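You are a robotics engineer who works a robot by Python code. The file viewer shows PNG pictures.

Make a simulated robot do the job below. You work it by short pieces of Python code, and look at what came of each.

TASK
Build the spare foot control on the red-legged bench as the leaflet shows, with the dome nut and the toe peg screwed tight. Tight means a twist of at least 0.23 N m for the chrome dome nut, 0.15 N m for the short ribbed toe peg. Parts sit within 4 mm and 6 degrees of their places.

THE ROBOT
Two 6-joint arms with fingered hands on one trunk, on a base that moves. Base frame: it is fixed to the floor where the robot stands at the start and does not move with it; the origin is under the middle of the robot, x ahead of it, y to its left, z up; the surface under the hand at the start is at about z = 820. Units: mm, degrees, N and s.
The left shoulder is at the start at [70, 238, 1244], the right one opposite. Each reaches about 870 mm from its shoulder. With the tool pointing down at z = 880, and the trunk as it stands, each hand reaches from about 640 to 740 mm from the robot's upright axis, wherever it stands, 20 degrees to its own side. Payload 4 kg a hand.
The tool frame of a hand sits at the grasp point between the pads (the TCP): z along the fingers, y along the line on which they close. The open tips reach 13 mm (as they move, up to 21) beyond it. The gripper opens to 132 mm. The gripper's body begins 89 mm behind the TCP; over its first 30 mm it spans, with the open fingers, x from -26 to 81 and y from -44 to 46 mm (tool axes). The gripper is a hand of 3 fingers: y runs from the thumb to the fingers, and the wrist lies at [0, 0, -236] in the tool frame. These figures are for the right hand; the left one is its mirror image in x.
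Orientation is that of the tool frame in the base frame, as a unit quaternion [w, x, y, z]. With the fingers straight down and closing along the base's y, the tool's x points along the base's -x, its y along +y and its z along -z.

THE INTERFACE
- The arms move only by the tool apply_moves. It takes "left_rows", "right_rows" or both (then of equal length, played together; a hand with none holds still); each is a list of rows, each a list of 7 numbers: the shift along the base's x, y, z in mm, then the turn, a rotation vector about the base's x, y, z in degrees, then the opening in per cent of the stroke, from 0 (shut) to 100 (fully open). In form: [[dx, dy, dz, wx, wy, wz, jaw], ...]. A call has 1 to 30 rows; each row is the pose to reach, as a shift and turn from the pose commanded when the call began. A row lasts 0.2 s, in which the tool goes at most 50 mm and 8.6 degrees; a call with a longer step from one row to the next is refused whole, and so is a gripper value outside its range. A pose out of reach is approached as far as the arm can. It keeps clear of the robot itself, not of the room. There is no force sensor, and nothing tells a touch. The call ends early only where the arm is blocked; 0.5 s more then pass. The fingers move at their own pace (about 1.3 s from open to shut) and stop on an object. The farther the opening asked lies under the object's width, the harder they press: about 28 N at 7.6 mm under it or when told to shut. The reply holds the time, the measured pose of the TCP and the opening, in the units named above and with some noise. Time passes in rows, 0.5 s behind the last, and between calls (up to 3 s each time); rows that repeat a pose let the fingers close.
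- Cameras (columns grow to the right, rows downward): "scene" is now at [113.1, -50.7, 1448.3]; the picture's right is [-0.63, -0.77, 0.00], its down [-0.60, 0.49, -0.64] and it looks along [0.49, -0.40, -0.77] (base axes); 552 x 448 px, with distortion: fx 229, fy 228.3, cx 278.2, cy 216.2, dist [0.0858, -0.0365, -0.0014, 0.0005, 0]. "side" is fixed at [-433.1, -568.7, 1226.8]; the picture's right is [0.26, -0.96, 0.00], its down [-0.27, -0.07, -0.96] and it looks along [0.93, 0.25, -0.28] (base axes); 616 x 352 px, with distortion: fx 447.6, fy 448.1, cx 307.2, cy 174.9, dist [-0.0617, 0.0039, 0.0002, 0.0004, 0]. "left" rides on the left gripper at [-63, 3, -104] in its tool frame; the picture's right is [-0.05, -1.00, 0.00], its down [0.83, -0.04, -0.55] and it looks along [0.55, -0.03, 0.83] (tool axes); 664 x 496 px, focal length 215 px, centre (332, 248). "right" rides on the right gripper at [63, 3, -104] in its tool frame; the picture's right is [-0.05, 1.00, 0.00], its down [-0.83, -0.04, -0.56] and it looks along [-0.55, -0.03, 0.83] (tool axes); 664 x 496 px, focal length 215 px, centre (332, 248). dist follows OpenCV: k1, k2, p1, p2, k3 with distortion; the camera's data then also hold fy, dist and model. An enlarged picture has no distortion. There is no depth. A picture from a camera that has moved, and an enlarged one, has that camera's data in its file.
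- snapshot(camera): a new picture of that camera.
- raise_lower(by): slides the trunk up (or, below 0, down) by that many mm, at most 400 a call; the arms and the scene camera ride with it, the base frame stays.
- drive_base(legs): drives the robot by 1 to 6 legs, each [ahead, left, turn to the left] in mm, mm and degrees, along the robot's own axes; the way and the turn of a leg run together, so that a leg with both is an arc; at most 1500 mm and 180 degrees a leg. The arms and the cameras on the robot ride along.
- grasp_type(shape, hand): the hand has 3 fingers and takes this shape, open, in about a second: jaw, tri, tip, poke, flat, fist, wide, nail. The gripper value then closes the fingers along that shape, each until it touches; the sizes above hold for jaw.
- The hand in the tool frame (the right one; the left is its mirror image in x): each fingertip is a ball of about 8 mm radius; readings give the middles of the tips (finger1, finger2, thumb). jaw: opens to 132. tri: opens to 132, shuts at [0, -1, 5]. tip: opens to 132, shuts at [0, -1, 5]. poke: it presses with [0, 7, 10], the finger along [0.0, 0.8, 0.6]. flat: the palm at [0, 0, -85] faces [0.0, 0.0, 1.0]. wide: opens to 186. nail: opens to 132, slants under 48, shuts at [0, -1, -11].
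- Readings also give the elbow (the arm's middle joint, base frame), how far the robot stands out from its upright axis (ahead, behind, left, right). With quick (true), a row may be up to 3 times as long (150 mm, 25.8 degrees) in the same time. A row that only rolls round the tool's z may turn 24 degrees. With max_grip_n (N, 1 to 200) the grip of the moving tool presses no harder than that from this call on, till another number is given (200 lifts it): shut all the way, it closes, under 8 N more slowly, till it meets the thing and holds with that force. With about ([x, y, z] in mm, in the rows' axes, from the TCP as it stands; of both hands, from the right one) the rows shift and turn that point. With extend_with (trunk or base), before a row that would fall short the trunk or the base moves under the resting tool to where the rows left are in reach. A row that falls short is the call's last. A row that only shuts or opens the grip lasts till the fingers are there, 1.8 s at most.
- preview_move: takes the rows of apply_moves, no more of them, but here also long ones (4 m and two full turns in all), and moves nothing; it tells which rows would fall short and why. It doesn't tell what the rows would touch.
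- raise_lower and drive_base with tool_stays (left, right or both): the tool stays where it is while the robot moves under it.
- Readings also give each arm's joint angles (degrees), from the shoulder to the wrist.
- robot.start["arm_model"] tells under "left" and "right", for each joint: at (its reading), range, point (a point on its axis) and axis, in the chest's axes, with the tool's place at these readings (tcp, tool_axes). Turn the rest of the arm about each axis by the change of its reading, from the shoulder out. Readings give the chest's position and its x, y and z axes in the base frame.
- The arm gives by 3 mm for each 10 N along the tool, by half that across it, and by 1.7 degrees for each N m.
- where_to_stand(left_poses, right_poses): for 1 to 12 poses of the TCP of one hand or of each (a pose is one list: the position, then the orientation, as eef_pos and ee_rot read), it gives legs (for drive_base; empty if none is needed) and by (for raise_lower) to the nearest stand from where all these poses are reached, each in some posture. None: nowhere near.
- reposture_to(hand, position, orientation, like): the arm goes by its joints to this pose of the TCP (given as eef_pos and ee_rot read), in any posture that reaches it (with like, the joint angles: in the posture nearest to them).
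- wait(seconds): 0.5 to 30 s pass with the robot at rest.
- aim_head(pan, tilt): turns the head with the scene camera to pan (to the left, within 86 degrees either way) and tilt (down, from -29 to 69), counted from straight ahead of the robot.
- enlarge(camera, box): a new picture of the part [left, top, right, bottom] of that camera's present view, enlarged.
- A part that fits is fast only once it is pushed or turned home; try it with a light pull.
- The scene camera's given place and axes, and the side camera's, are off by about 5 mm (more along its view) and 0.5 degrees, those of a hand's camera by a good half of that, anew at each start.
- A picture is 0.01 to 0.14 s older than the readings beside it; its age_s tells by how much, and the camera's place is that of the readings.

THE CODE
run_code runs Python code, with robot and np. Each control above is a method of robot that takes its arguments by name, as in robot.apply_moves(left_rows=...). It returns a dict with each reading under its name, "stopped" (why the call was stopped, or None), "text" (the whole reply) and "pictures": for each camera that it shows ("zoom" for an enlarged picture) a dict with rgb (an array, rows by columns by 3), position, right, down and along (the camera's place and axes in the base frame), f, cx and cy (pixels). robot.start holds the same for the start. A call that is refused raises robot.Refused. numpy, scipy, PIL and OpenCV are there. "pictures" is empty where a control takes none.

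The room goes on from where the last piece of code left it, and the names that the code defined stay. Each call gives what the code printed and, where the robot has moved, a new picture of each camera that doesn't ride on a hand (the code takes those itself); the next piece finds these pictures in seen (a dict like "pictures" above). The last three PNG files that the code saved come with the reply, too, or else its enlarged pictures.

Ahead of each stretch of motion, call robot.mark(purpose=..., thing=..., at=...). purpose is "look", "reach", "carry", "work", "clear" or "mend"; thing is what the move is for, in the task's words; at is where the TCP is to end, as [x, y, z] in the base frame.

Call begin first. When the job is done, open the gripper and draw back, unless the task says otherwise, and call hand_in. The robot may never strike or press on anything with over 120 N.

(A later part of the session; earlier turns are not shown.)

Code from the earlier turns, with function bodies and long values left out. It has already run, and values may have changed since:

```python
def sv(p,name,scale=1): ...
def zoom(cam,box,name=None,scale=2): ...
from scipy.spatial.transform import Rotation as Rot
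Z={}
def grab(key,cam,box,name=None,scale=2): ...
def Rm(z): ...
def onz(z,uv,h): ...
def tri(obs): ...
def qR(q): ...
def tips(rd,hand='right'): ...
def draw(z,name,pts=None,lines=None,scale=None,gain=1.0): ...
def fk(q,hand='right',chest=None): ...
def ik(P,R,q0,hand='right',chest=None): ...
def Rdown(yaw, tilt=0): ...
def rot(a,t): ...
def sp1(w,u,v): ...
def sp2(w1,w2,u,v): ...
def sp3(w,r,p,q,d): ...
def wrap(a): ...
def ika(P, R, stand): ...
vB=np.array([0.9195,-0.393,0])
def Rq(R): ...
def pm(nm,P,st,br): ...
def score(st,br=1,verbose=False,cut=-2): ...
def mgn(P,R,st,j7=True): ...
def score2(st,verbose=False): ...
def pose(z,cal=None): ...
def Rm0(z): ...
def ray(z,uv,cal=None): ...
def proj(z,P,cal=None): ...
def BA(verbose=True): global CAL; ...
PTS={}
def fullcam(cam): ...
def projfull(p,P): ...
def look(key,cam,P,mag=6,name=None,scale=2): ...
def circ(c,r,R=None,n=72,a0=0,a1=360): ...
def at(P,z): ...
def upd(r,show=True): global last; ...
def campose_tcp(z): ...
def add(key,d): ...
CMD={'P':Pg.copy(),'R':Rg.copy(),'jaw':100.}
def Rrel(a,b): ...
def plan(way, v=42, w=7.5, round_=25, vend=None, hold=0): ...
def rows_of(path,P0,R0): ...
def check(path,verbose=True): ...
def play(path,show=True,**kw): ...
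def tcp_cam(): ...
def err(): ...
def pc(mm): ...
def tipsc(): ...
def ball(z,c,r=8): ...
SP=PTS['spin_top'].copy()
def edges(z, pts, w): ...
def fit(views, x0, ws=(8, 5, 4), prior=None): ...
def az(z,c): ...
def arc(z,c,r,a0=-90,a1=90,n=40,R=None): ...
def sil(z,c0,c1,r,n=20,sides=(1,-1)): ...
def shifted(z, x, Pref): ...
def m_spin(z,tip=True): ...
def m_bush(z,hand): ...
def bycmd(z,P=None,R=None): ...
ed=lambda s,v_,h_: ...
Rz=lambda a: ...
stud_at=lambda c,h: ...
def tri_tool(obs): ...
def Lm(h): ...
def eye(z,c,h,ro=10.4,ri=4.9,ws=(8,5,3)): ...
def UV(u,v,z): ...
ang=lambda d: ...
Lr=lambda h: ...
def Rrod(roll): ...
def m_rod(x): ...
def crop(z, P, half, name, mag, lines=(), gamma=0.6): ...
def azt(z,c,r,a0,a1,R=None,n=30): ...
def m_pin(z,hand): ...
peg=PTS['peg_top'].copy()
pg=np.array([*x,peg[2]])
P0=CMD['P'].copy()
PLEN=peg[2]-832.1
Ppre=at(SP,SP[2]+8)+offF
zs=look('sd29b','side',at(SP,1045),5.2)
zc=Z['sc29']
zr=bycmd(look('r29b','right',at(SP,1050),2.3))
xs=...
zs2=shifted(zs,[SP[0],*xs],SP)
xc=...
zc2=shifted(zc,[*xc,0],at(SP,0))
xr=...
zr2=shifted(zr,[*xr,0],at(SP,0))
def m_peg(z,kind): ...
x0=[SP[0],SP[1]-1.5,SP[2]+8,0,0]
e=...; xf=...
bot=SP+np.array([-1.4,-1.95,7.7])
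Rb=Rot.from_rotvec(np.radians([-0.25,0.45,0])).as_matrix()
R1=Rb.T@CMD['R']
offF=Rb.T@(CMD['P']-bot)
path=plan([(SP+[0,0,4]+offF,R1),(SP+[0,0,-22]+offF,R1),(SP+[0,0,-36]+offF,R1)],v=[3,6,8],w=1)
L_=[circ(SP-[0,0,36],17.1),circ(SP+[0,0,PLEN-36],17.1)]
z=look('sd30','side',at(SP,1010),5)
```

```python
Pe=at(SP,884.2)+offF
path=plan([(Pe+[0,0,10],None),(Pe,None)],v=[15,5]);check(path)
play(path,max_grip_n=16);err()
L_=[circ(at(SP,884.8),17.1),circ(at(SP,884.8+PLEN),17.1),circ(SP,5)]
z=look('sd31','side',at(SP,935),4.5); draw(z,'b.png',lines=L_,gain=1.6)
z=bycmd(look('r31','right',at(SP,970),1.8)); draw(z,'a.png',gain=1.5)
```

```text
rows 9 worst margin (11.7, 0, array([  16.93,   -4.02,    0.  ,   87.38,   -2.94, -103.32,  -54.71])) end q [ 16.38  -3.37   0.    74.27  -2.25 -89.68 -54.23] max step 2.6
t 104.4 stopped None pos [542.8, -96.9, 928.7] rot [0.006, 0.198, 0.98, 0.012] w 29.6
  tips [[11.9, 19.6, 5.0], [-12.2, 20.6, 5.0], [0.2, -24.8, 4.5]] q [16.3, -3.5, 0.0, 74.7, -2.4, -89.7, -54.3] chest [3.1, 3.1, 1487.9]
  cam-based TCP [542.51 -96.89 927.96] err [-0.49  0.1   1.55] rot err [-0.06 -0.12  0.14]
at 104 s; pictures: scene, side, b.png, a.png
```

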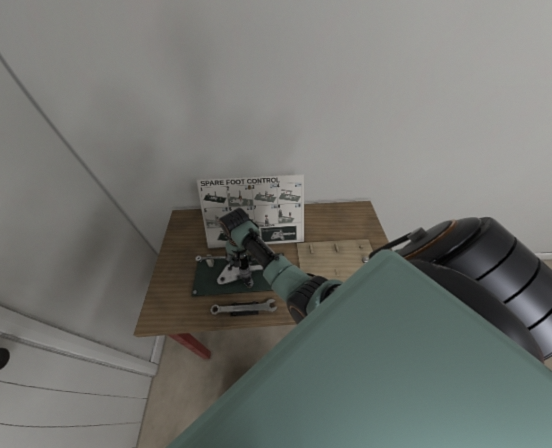

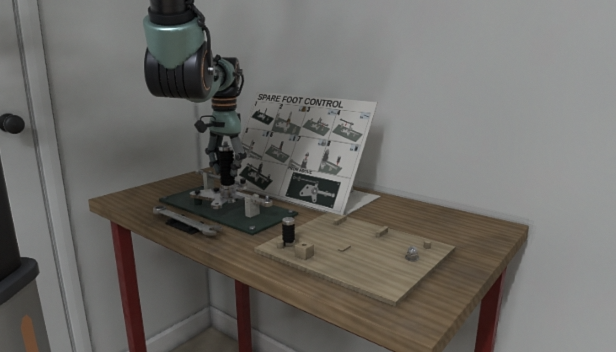

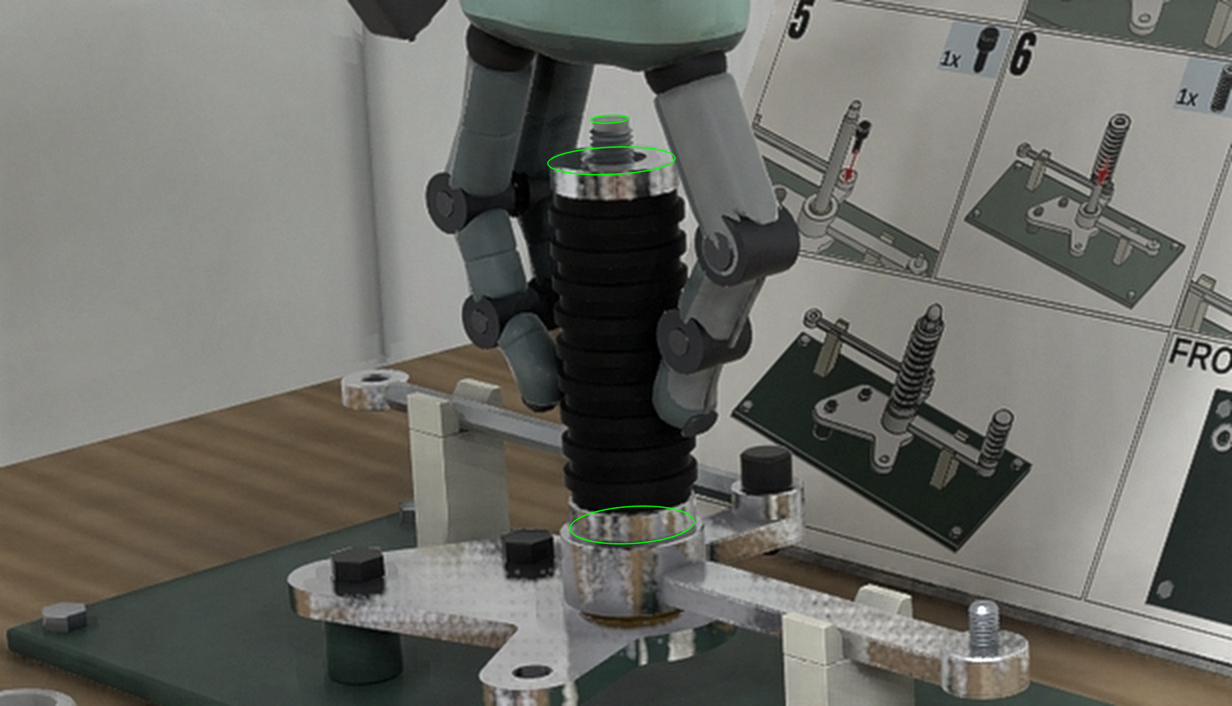

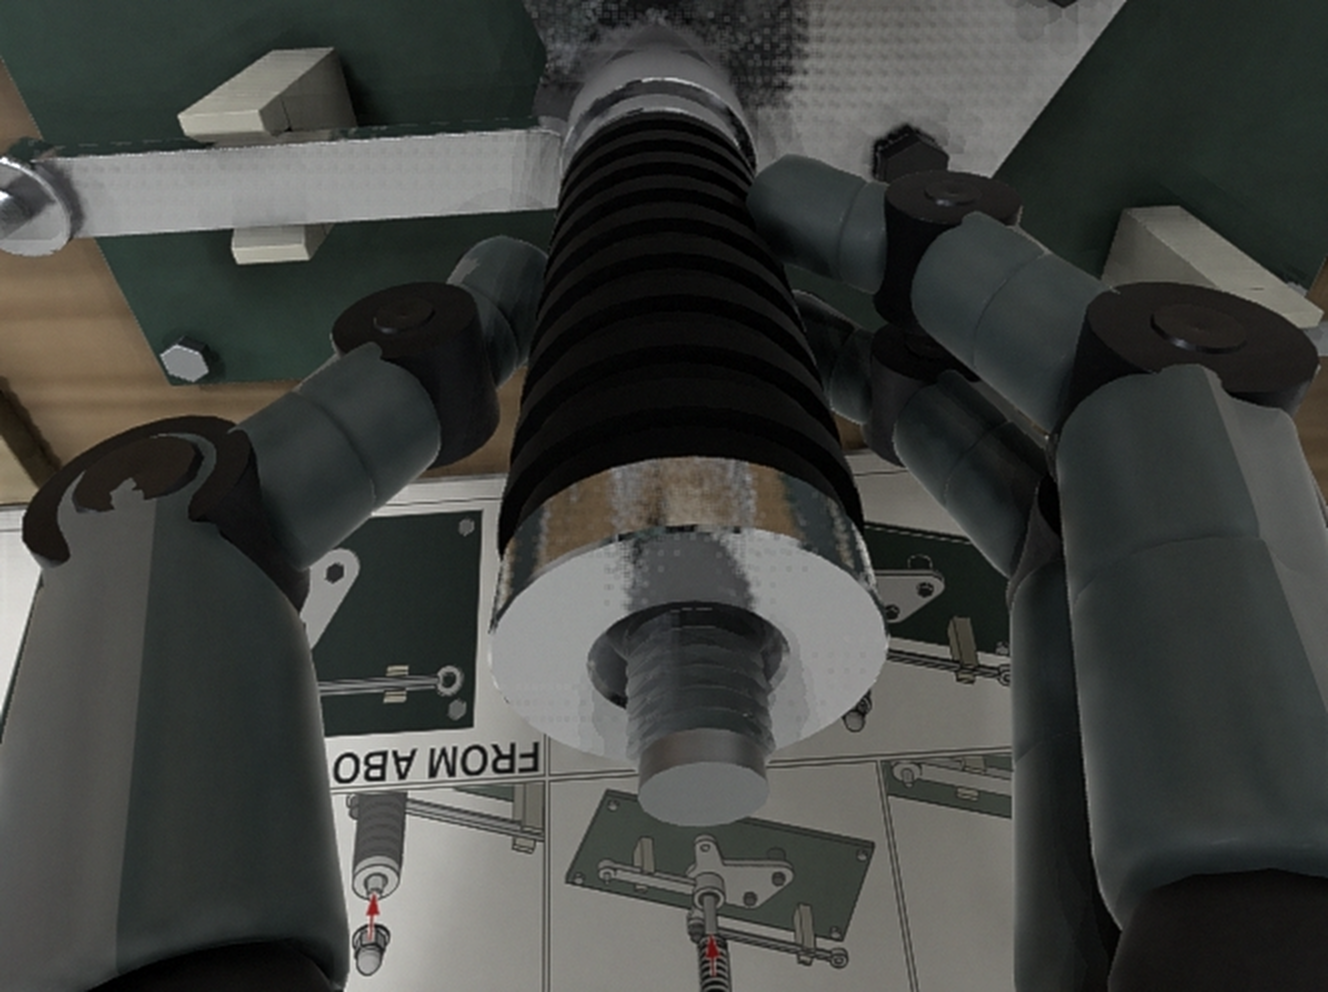

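```python
P0=CMD['P'].copy();R_=CMD['R'].copy()
robot.mark(purpose='clear',thing='footpeg',at=(P0-vB*50+[0,0,50]).tolist())
play([(P0+[0,0,.6],R_,pc(54))],show=False)
nut=PTS['nut_top'].copy();print(nut)
RN=Rdown(54)@Rot.from_euler('x',-1.0,degrees=True).as_matrix()
PN=at(nut,845.2)-RN[:,1]*1.5
robot.mark(purpose='reach',thing='dome nut',at=PN.tolist())
path=plan([(P0-vB*48+[0,0,30],R_),(UV(40,478,968),Rdown(-14)),(UV(-200,540,945),Rdown(30),pc(40)),(PN+[3,14,52],RN,pc(34)),(PN+[0,0,34],RN)],v=[20,38,44,36,14],w=8);check(path)
play(path);err()
L_=[circ(at(nut,834),13.5),circ(at(nut,844),11)]
z=bycmd(look('r32','right',at(nut,850),4)); draw(z,'a.png',lines=L_,gain=1.4)
z=look('sd32','side',at(nut,862),6); draw(z,'b.png',list(tipsc()),lines=L_,gain=1.4)
z=look('sd32b','side',at(SP,940),5); draw(z,'c.png',lines=[circ(at(SP,884.8),17.1),circ(at(SP,884.8+PLEN),17.1),circ(SP,5)],gain=1.6)
```

```text
[ 371.54 -559.36  856.71]
rows 19 worst margin (13.7, 5, array([   0.66,    1.08,    0.  ,  100.69,    1.29, -101.28,  -64.38])) end q [ -20.32   53.73    0.     64.11   65.77  -57.32 -157.42] max step 11.3
t 110.6 stopped None pos [372.9, -561.4, 881.0] rot [-0.006, -0.454, 0.891, 0.007] w 33.1
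  tips [[11.4, 24.9, 5.7], [-12.4, 25.0, 6.4], [-0.4, -25.8, 3.8]] q [-21.1, 54.4, 0.0, 65.2, 66.0, -57.3, -156.7] chest [1.5, -0.2, 1488.1]
  cam-based TCP [ 372.13 -559.8   880.91] err [-0.62  0.44  1.74] rot err [-0.07  0.14  0.14]
at 111 s; pictures: scene, side, a.png, b.png, c.png
```

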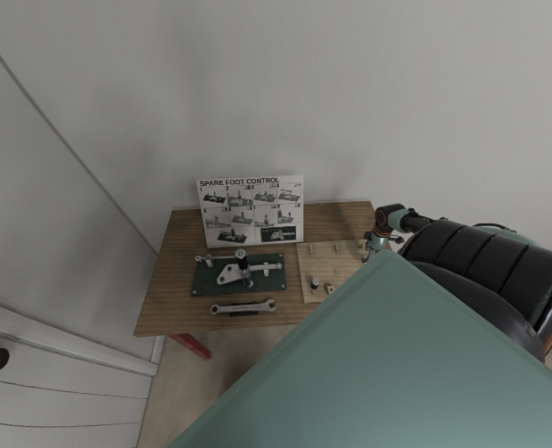

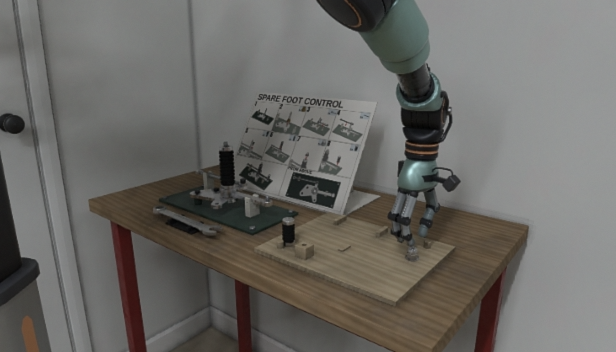

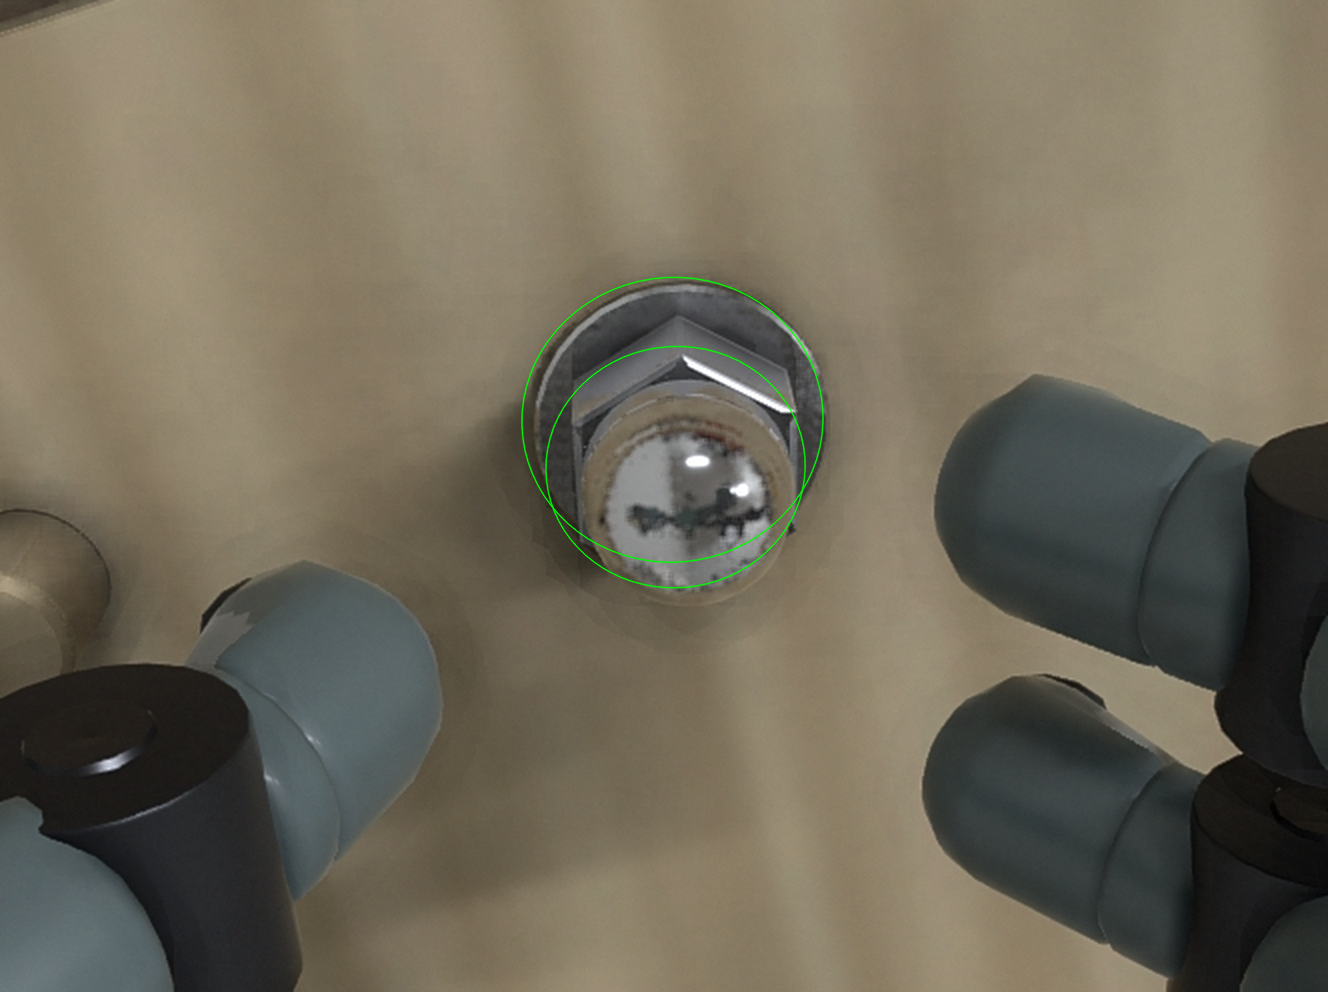

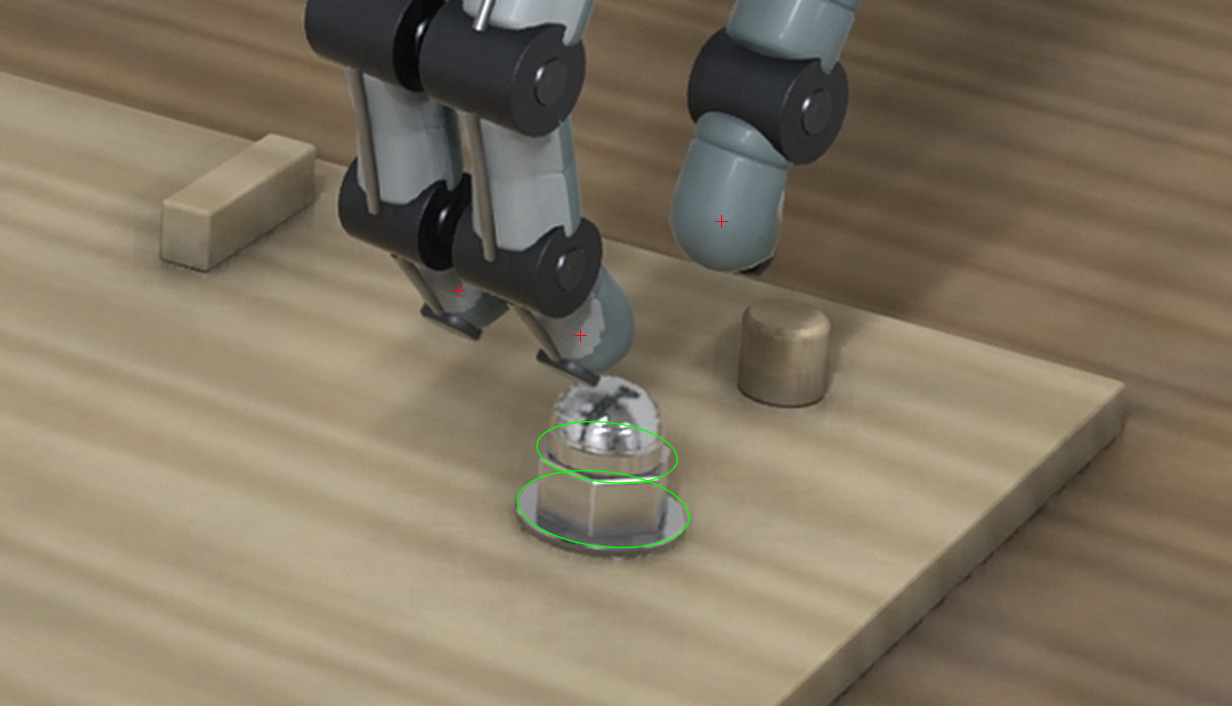

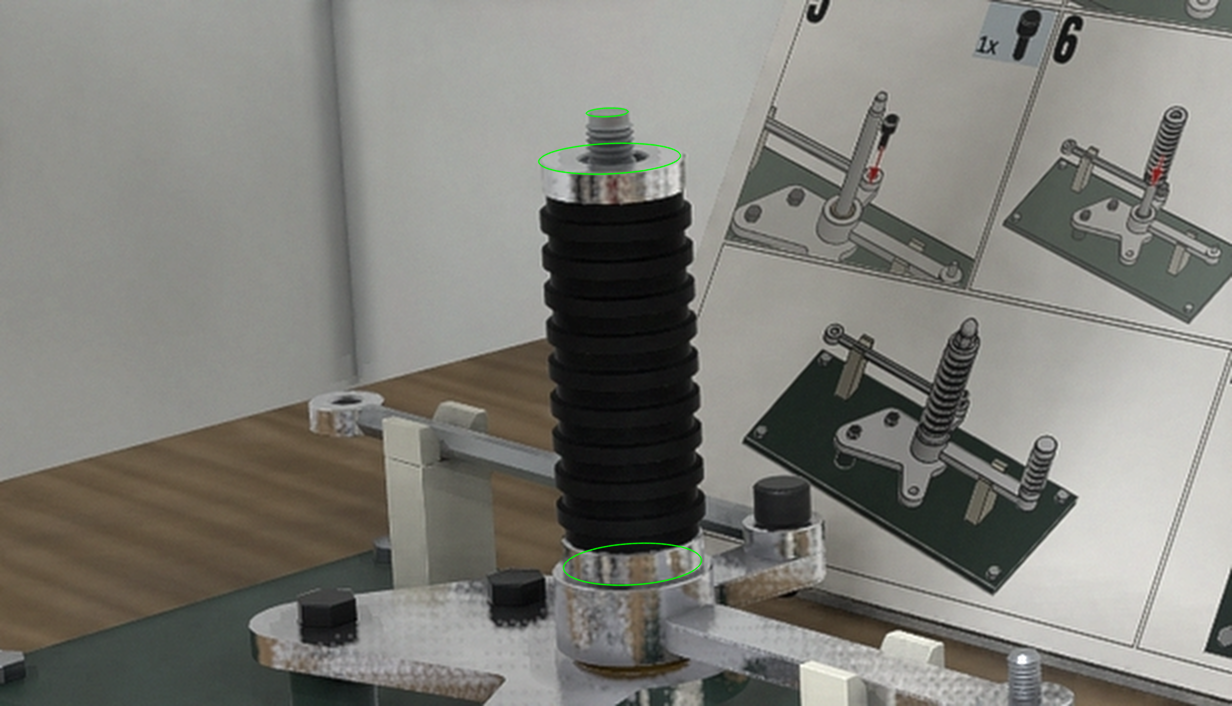

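```python
PN=at(CMD['P'],844.9)-RN[:,0]*0.3+RN[:,1]*0.5
path=plan([(PN+[0,0,8],RN),(PN,RN,pc(27))],v=[14,6]);check(path)
play(path+[(PN,RN,0),(PN,RN,0)],max_grip_n=18);err()
z=bycmd(look('r33','right',at(nut,846),4)); draw(z,'a.png',lines=L_,gain=1.5)
z=look('sd33','side',at(nut,855),6); draw(z,'b.png',lines=L_,gain=1.4)
```

```text
rows 6 worst margin (8.4, 5, array([ -13.07,   47.56,    0.  ,   54.56,   60.96,  -56.61, -163.59])) end q [ -13.07   47.56    0.     54.56   60.96  -56.61 -163.59] max step 2.9
t 113.4 stopped None pos [371.8, -560.2, 845.5] rot [-0.006, -0.454, 0.891, 0.007] w 12.8
  tips [[12.1, 13.9, 5.8], [-12.0, 12.0, 5.1], [-0.3, -13.1, 3.4]] q [-13.7, 48.1, 0.0, 55.5, 61.2, -56.7, -163.0] chest [1.6, -0.3, 1488.1]
  cam-based TCP [ 371.82 -561.34  847.18] err [-0.7  -1.64  2.27] rot err [-0.11  0.14  0.02]
at 113 s; pictures: scene, side, a.png, b.png
```

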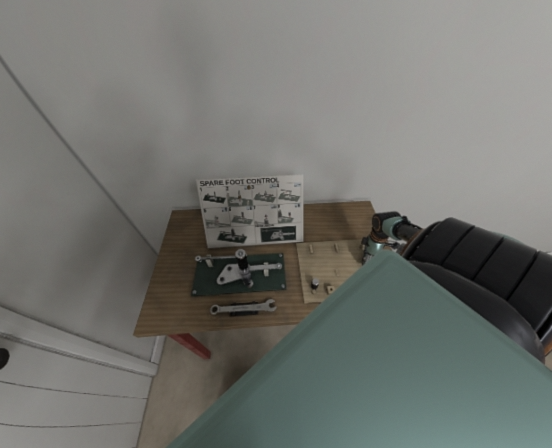

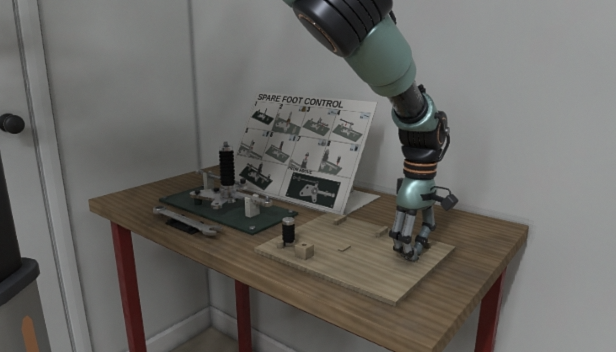

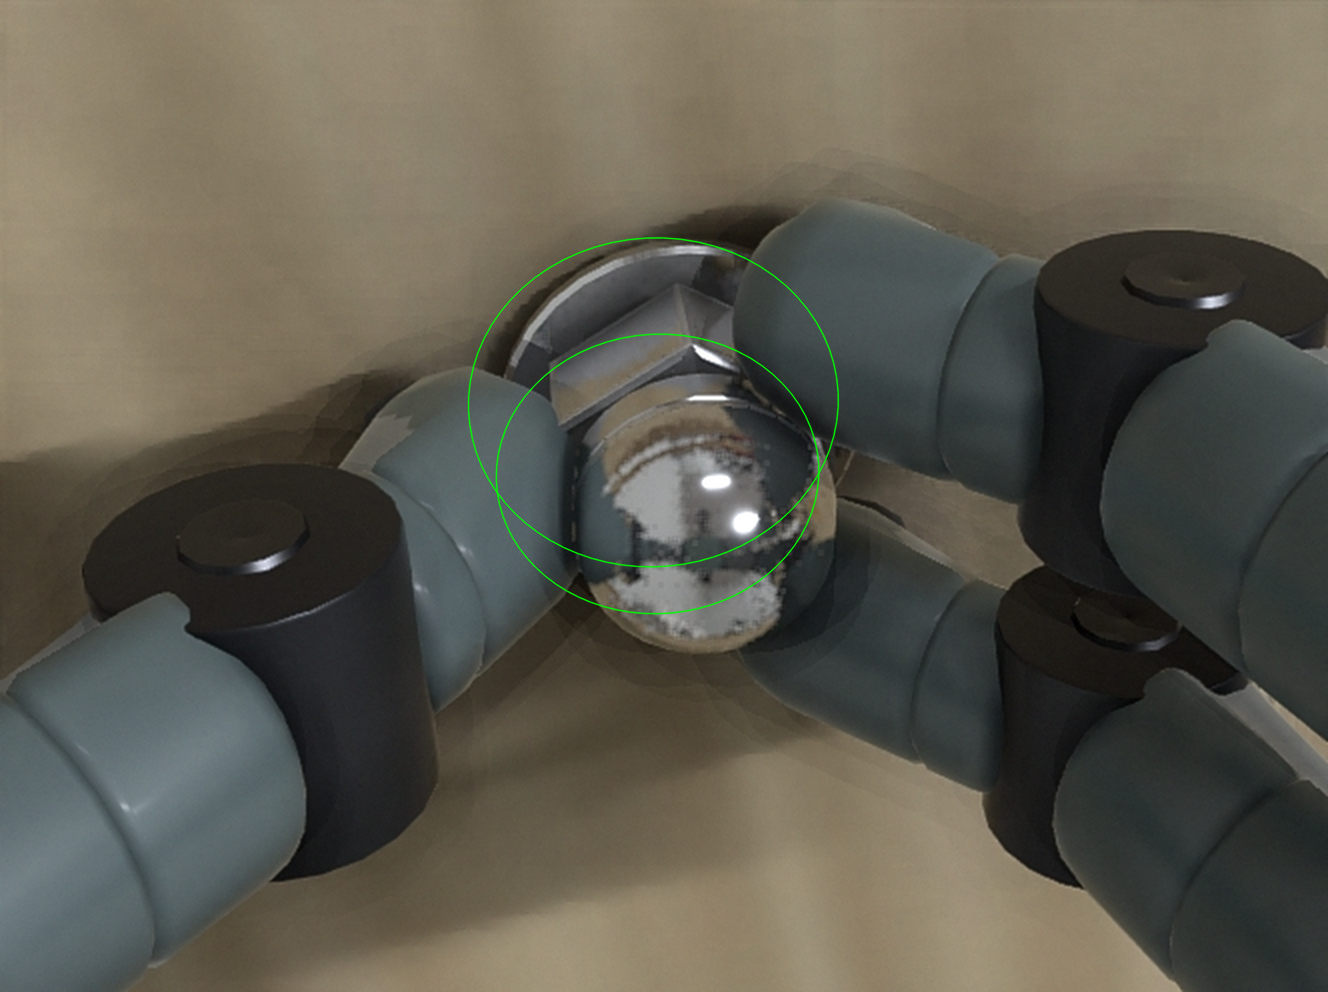

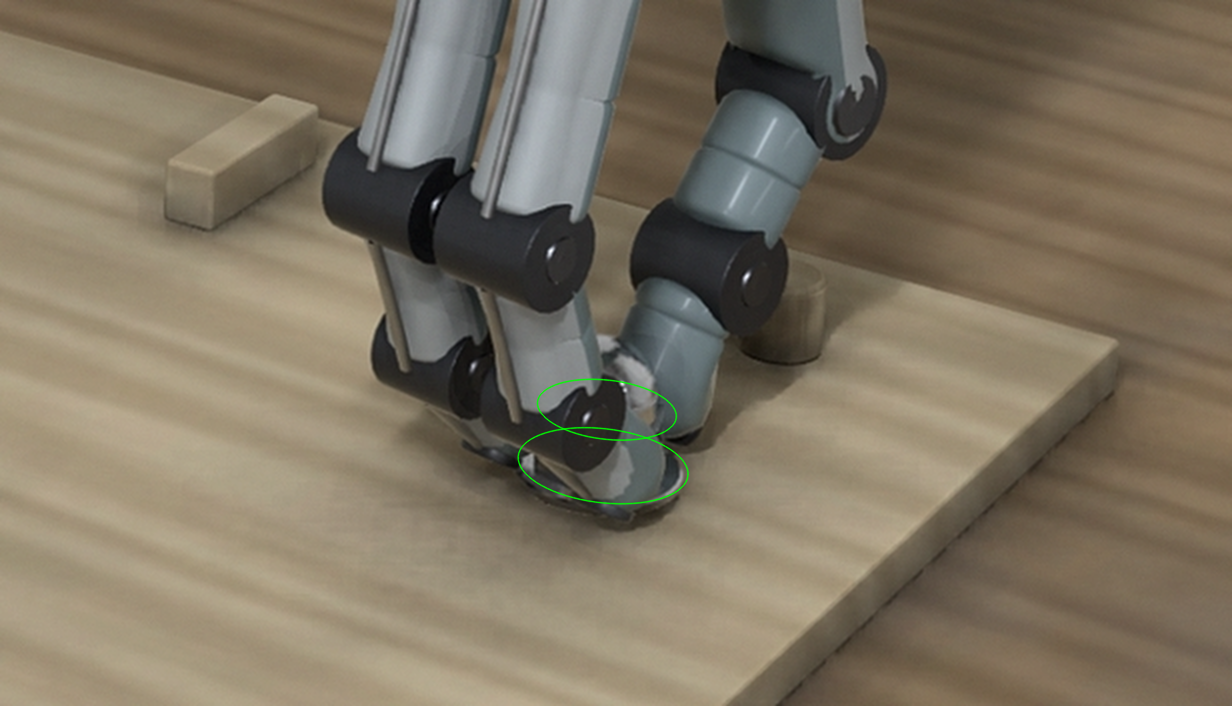

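```python
z=Z['r33'];nb=onz(z,(688,409),834);nb[2]=832.1;nb_tool=CMD['R'].T@(nb-CMD['P']);print(nb_tool)
R1=Rz(30)@RN
Ppre=at(SP,SP[2]+6)-R1@nb_tool
robot.mark(purpose='carry',thing='dome nut',at=(at(SP,SP[2]-3)-R1@nb_tool).tolist())
P0=CMD['P'].copy()
path=plan([(P0+[0,0,25],RN),(P0+[20,40,70],RN),(UV(-100,570,985),Rz(14)@RN),(UV(65,552,1030),R1),(Ppre+[-1,-3,7],R1),(Ppre,R1)],v=[12,32,44,38,20,6],hold=1);check(path)
play(path);err()
L_=[circ(at(SP,SP[2]+6),13.3),circ(at(SP,989.2),17.1),circ(SP,5)]
z=bycmd(look('r34','right',at(SP,1005),4)); draw(z,'a.png',lines=L_,gain=1.5)
z=look('sd34','side',at(SP,1010),6); Z['sd34c']=crop(z,at(SP,1010),100,'b.png',5,lines=L_)
z=look('sc34','scene',at(SP,1010),6); Z['sc34c']=crop(z,at(SP,1010),80,'c.png',6,lines=L_)
```

```text
[ 0.34  3.33 12.87]
rows 22 worst margin (5.0, 15, array([  16.02,    3.7 ,    0.  ,   92.97,    4.13, -110.01, -161.38])) end q [  19.76   -4.41    0.     86.03   -3.96 -106.83 -161.73] max step 7.1
t 118.7 stopped None pos [545.9, -99.6, 1020.4] rot [-0.008, -0.67, 0.742, 0.007] w 12.7
  tips [[12.1, 13.9, 5.8], [-12.0, 12.0, 5.1], [-0.3, -13.1, 3.4]] q [19.5, -4.1, 0.0, 87.0, -3.8, -107.5, -162.0] chest [1.2, 0.8, 1488.2]
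  cam-based TCP [ 544.91  -98.66 1020.88] err [-0.95 -0.71  1.35] rot err [-0.17  0.04  0.09]
at 119 s; pictures: scene, side, a.png, b.png, c.png
```

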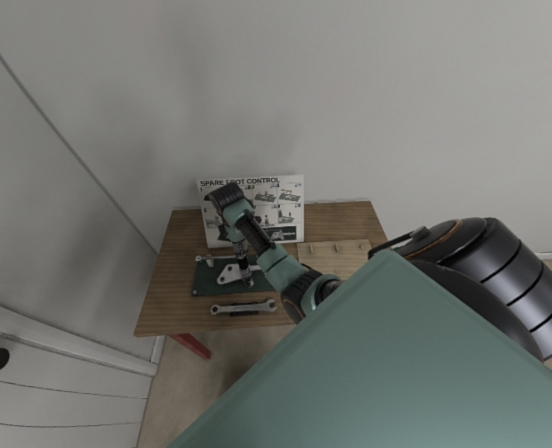

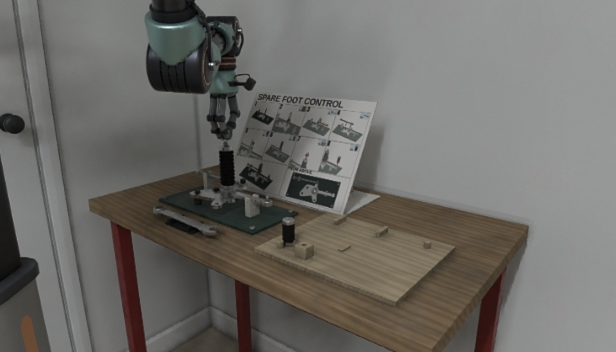

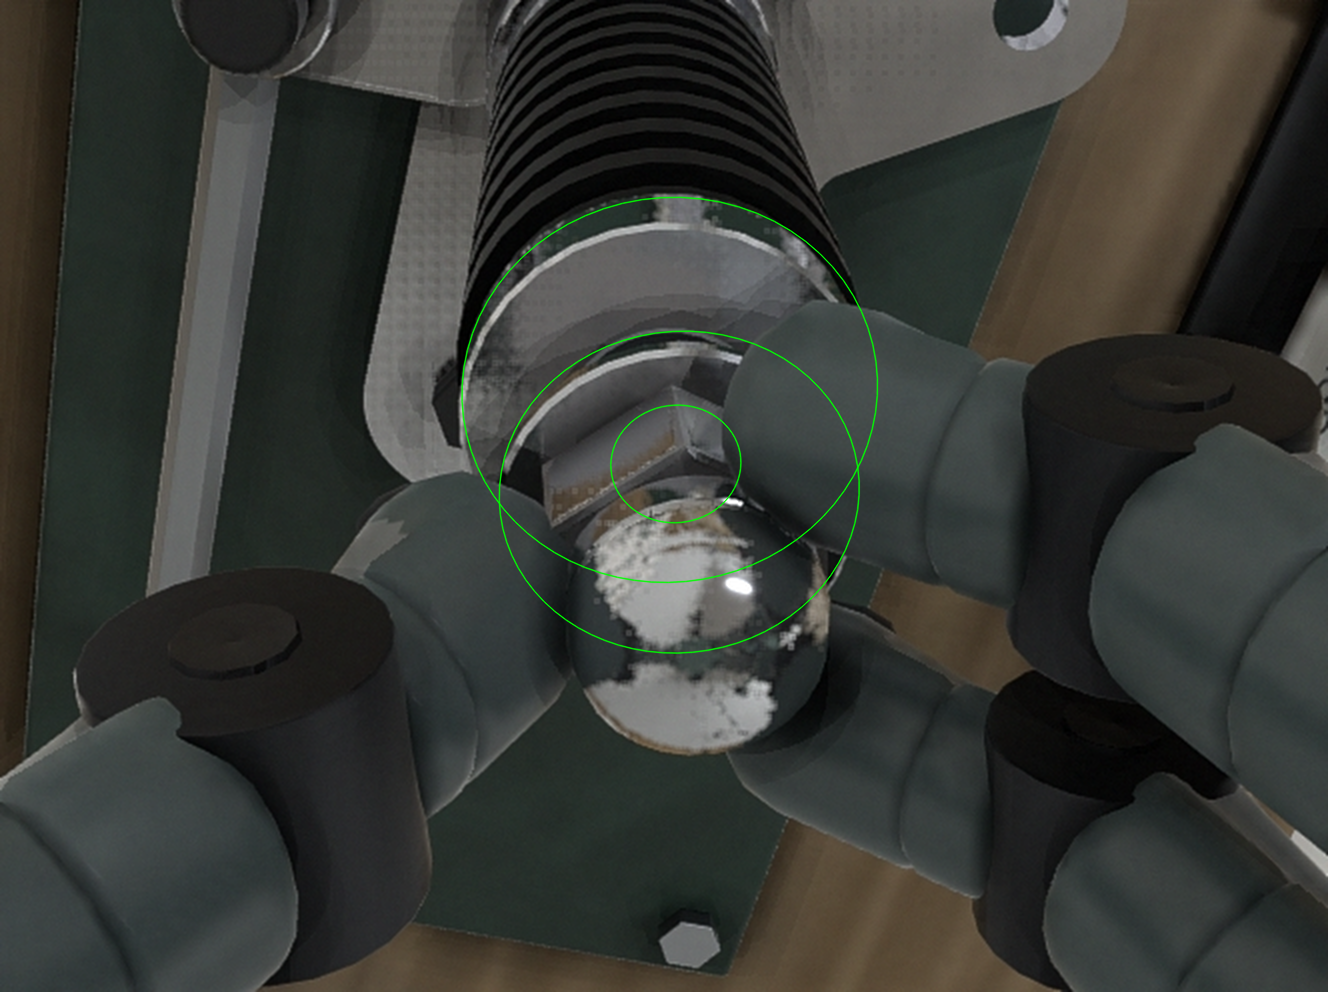

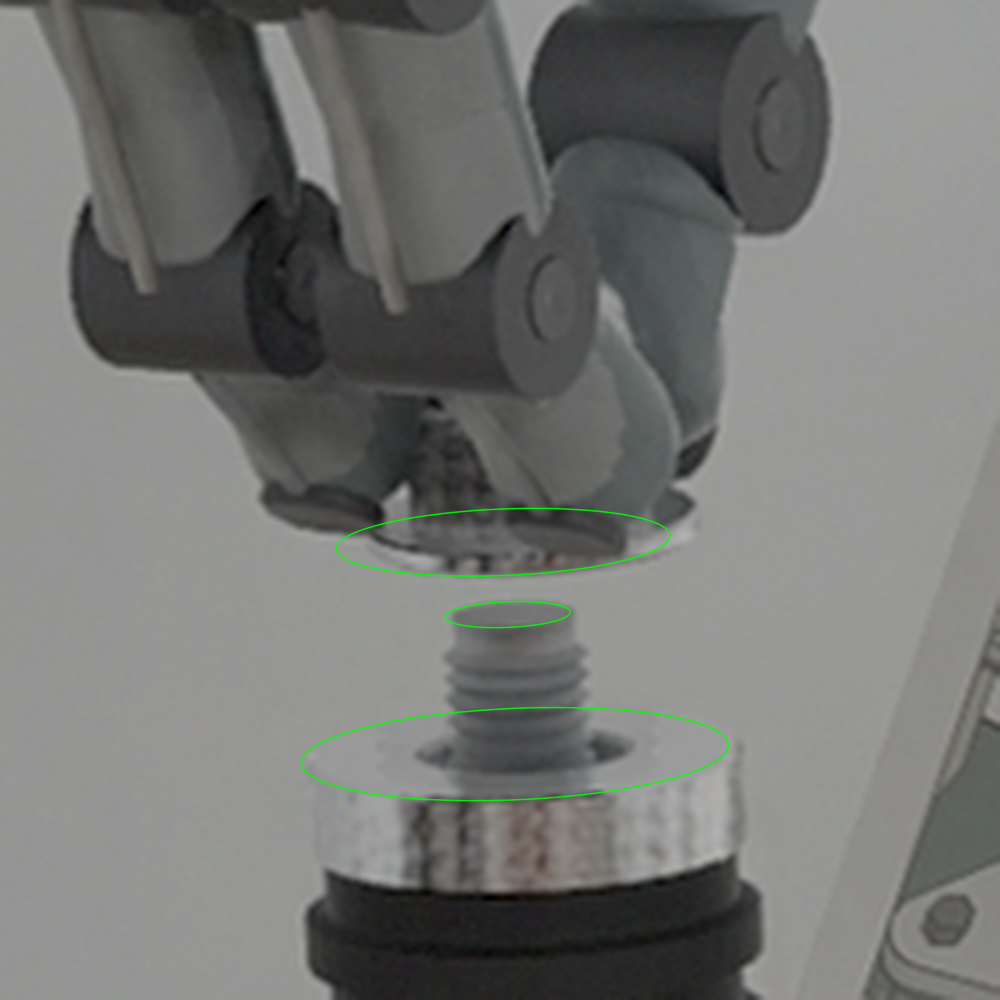

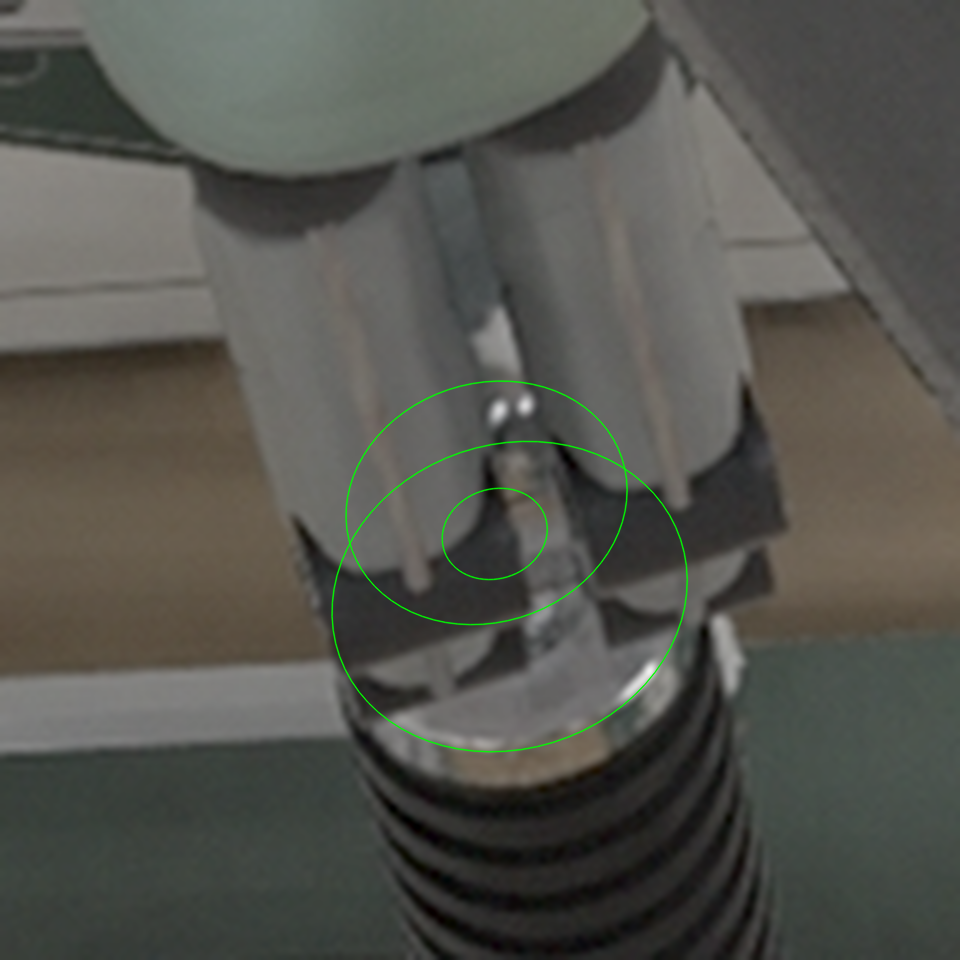

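```python
zr,zs=Z['r34'],Z['sd34c']
# reference sizes from the view on the tray
z0=Z['r32'];x,e=fit([(z0,lambda x:[arc(z0,[x[0],x[1],833.9],x[2],-100,100),ball(z0,np.array([x[0],x[1],x[3]]),x[4])[8:44]])],[*onz(z0,(681,427),834)[:2],13.2,848,8.8],ws=(8,5,3),prior=[3,3,1,2,1]);print('tray nut',x,e);RFl,DZ,RD=x[2],x[3]-832.1,x[4]
draw(z0,'c.png',lines=[arc(z0,[x[0],x[1],833.9],x[2],-100,100),ball(z0,np.array([x[0],x[1],x[3]]),x[4])],gain=1.4)
o,d=ray(zs,(513,614));xs=o+d*(d@(SP-o));zs2=shifted(zs,xs,SP)
capc=at(SP,989.2)+np.array([0.15,-0.3,0])
xr,e=fit([(zr,lambda x:[arc(zr,[*x,988.9],17.1,-55,110)])],onz(zr,(673,420),989)[:2],ws=(8,5,3));print(xr-capc[:2],e);zr2=shifted(zr,[*xr,0],at(capc,0))
def m_nut(z,hand):
    def m(x):
        R=Rot.from_rotvec(np.radians([x[3],x[4],0])).as_matrix();c=np.array(x[:3]);up=R[:,2]
        if hand: return [arc(z,c+up*1.8,RFl,-20,80,R=R),ball(z,c+up*DZ,RD)]
        return [arc(z,c,RFl,-88,88,R=R)]
    return m
xn,e=fit([(zr2,m_nut(zr2,1)),(zs2,m_nut(zs2,0))],[SP[0],SP[1]-2,SP[2]+6.7,0,0],ws=(10,6,4),prior=[4,4,4,8,8]);print(xn[:3]-SP,xn[3:],e)
draw(zr2,'a.png',lines=m_nut(zr2,1)(xn)+[circ(capc-[0,0,.3],17.1)],gain=1.5);draw(zs2,'b.png',lines=m_nut(zs2,0)(xn)+[circ(SP,5),circ(capc,17.1)],gain=1.6)
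```

```text
tray nut [ 371.17 -558.42   13.3   846.91    9.17] 0.4119236238637287
[0.45 2.28] 0.5182750746508488
[-0.08 -2.21  6.6 ] [-1.4  -1.99] 0.5390169945754355
at 119 s; pictures: c.png, a.png, b.png
```

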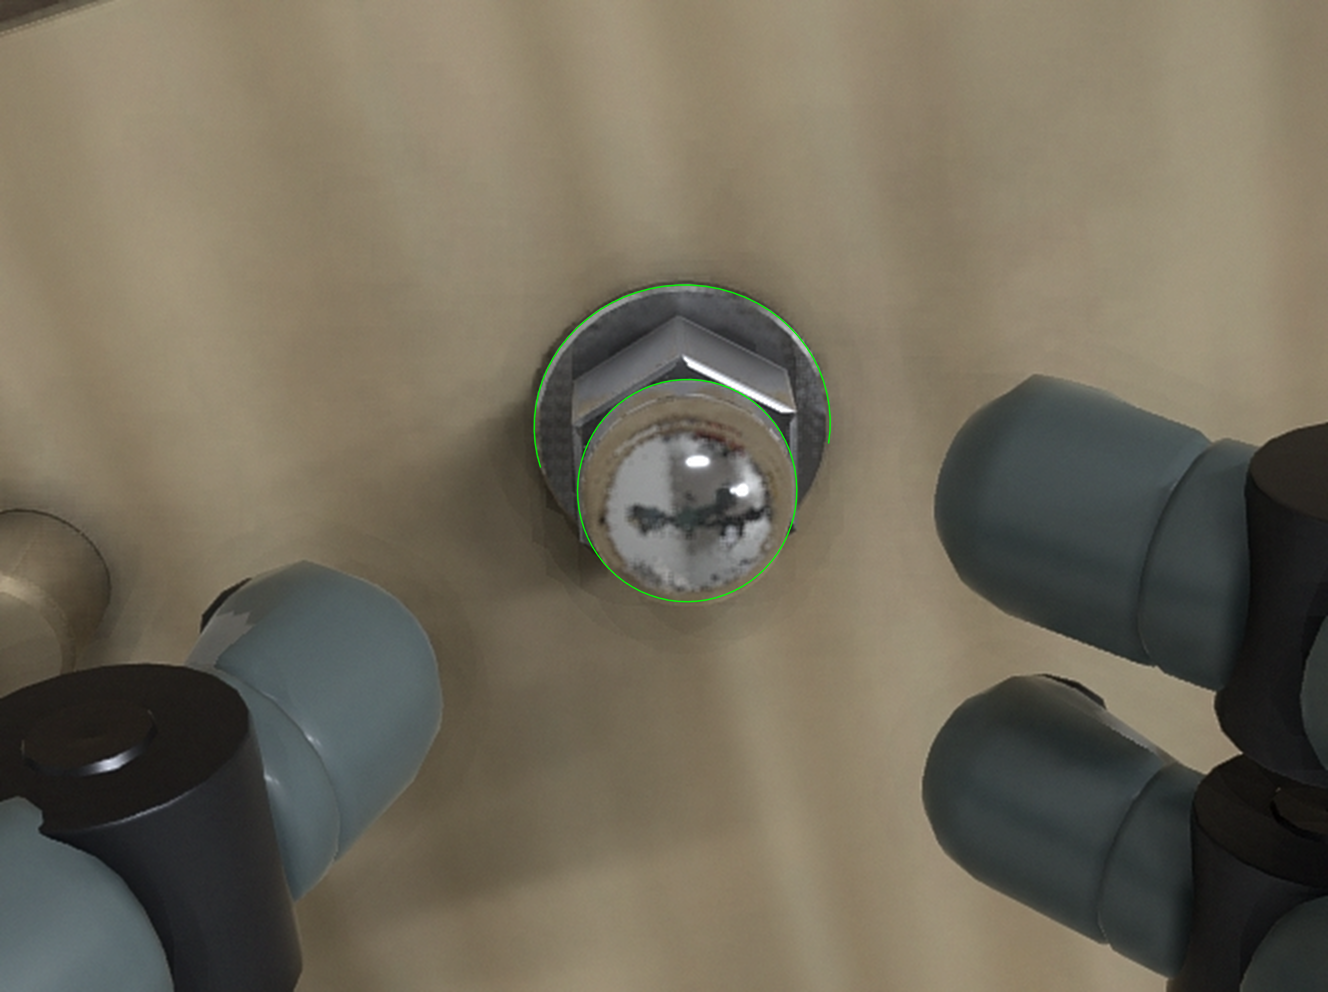

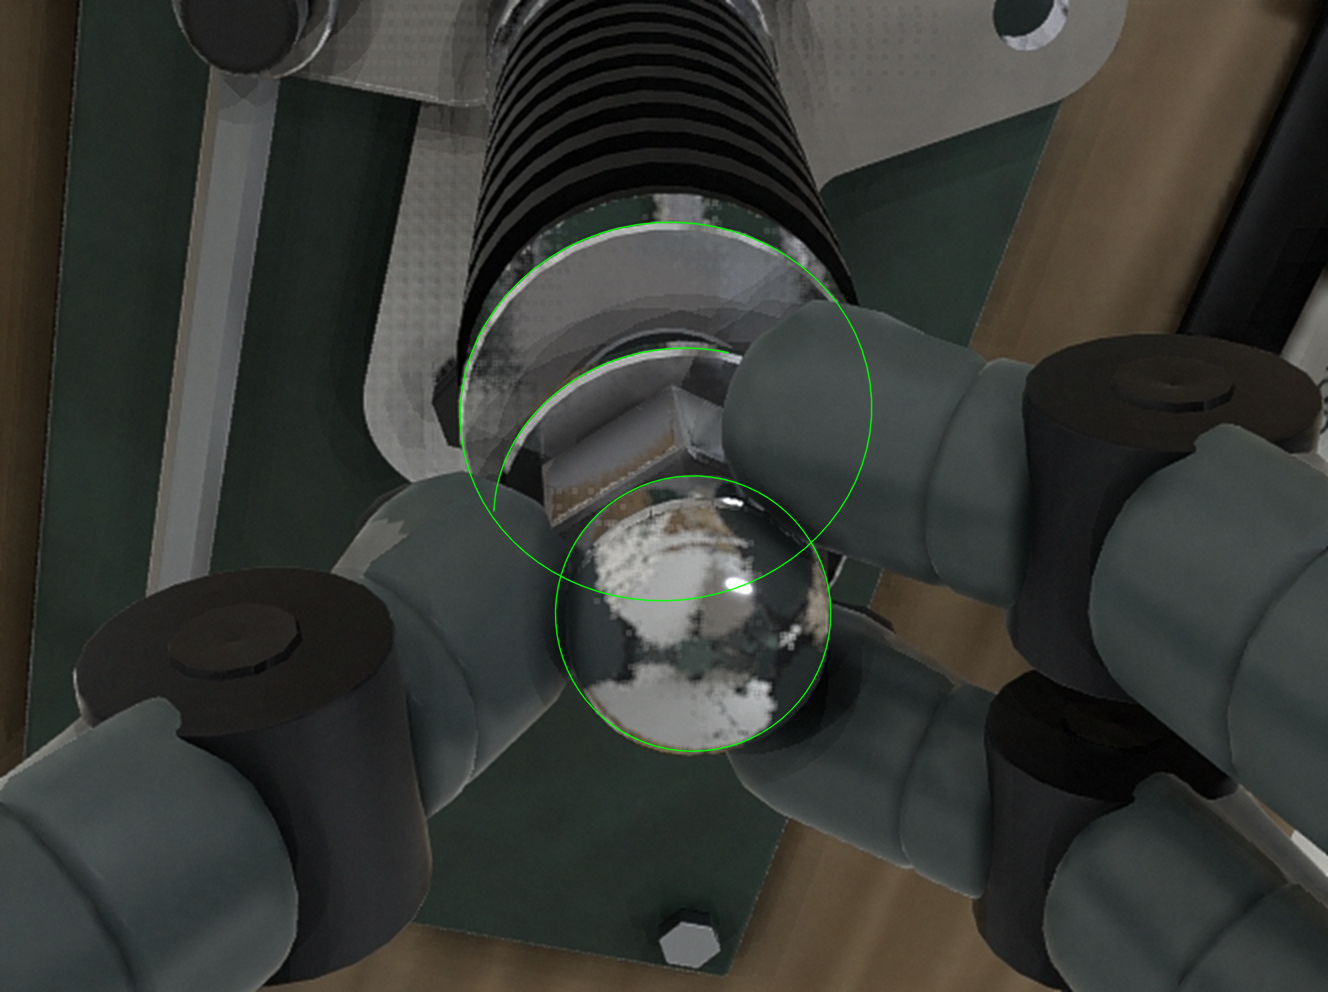

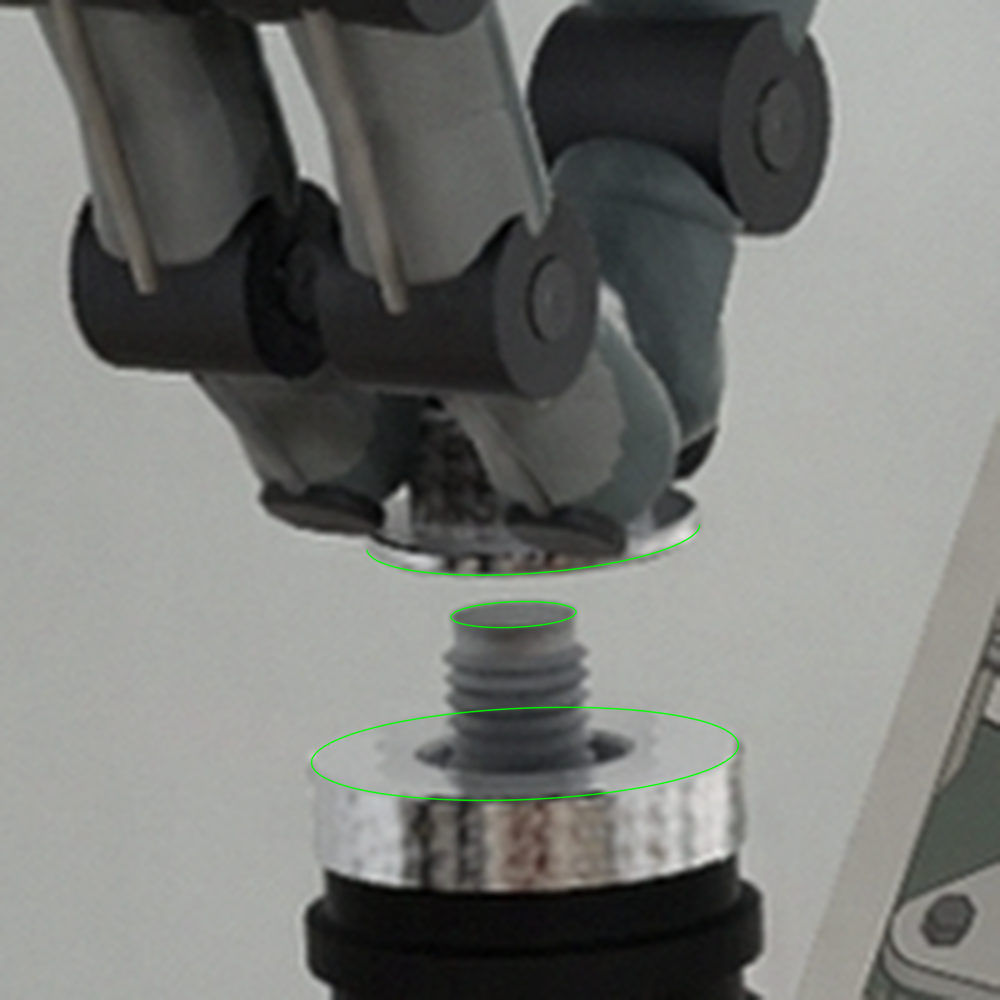

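```python
Rb=Rot.from_rotvec(np.radians([xn[3],xn[4],0])*0.8).as_matrix()
R1=Rb.T@CMD['R'];offN=Rb.T@(CMD['P']-xn[:3]);print(offN)
path=plan([(SP+[0,0,2.5]+offN,R1),(SP+[0,0,-4.2]+offN,R1)],v=[3,2],w=1.2);check(path)
play(path);err()
def nutview(tag,h):
    L_=[arc(Z['sd34'],at(SP,h),13.3),circ(capc,17.1)]
    z=look('sd'+tag,'side',at(SP,1003),6); Z['sd'+tag+'c']=crop(z,at(SP,1003),90,'b.png',5,lines=L_)
    z=bycmd(look('r'+tag,'right',at(SP,h+8),4)); draw(z,'a.png',gain=1.5)
nutview('35',SP[2]-4.2)
```

```text
[ 3.99  1.94 12.14]
rows 7 worst margin (8.1, 1, array([  20.36,   -3.8 ,    0.  ,   84.72,   -2.47, -106.87, -161.45])) end q [  20.59   -3.45    0.     82.84   -1.49 -105.78 -161.25] max step 1.4
t 120.2 stopped None pos [546.9, -96.3, 1009.8] rot [-0.01, -0.67, 0.742, 0.022] w 12.7
  tips [[12.1, 13.9, 5.8], [-12.0, 12.0, 5.1], [-0.3, -13.1, 3.4]] q [20.3, -3.4, 0.0, 84.0, -1.5, -106.5, -161.4] chest [1.3, 0.9, 1488.2]
  cam-based TCP [ 546.26  -96.61 1011.79] err [-0.02 -0.64  3.13] rot err [-0.04 -0.08  0.08]
at 120 s; pictures: scene, side, b.png, a.png
```

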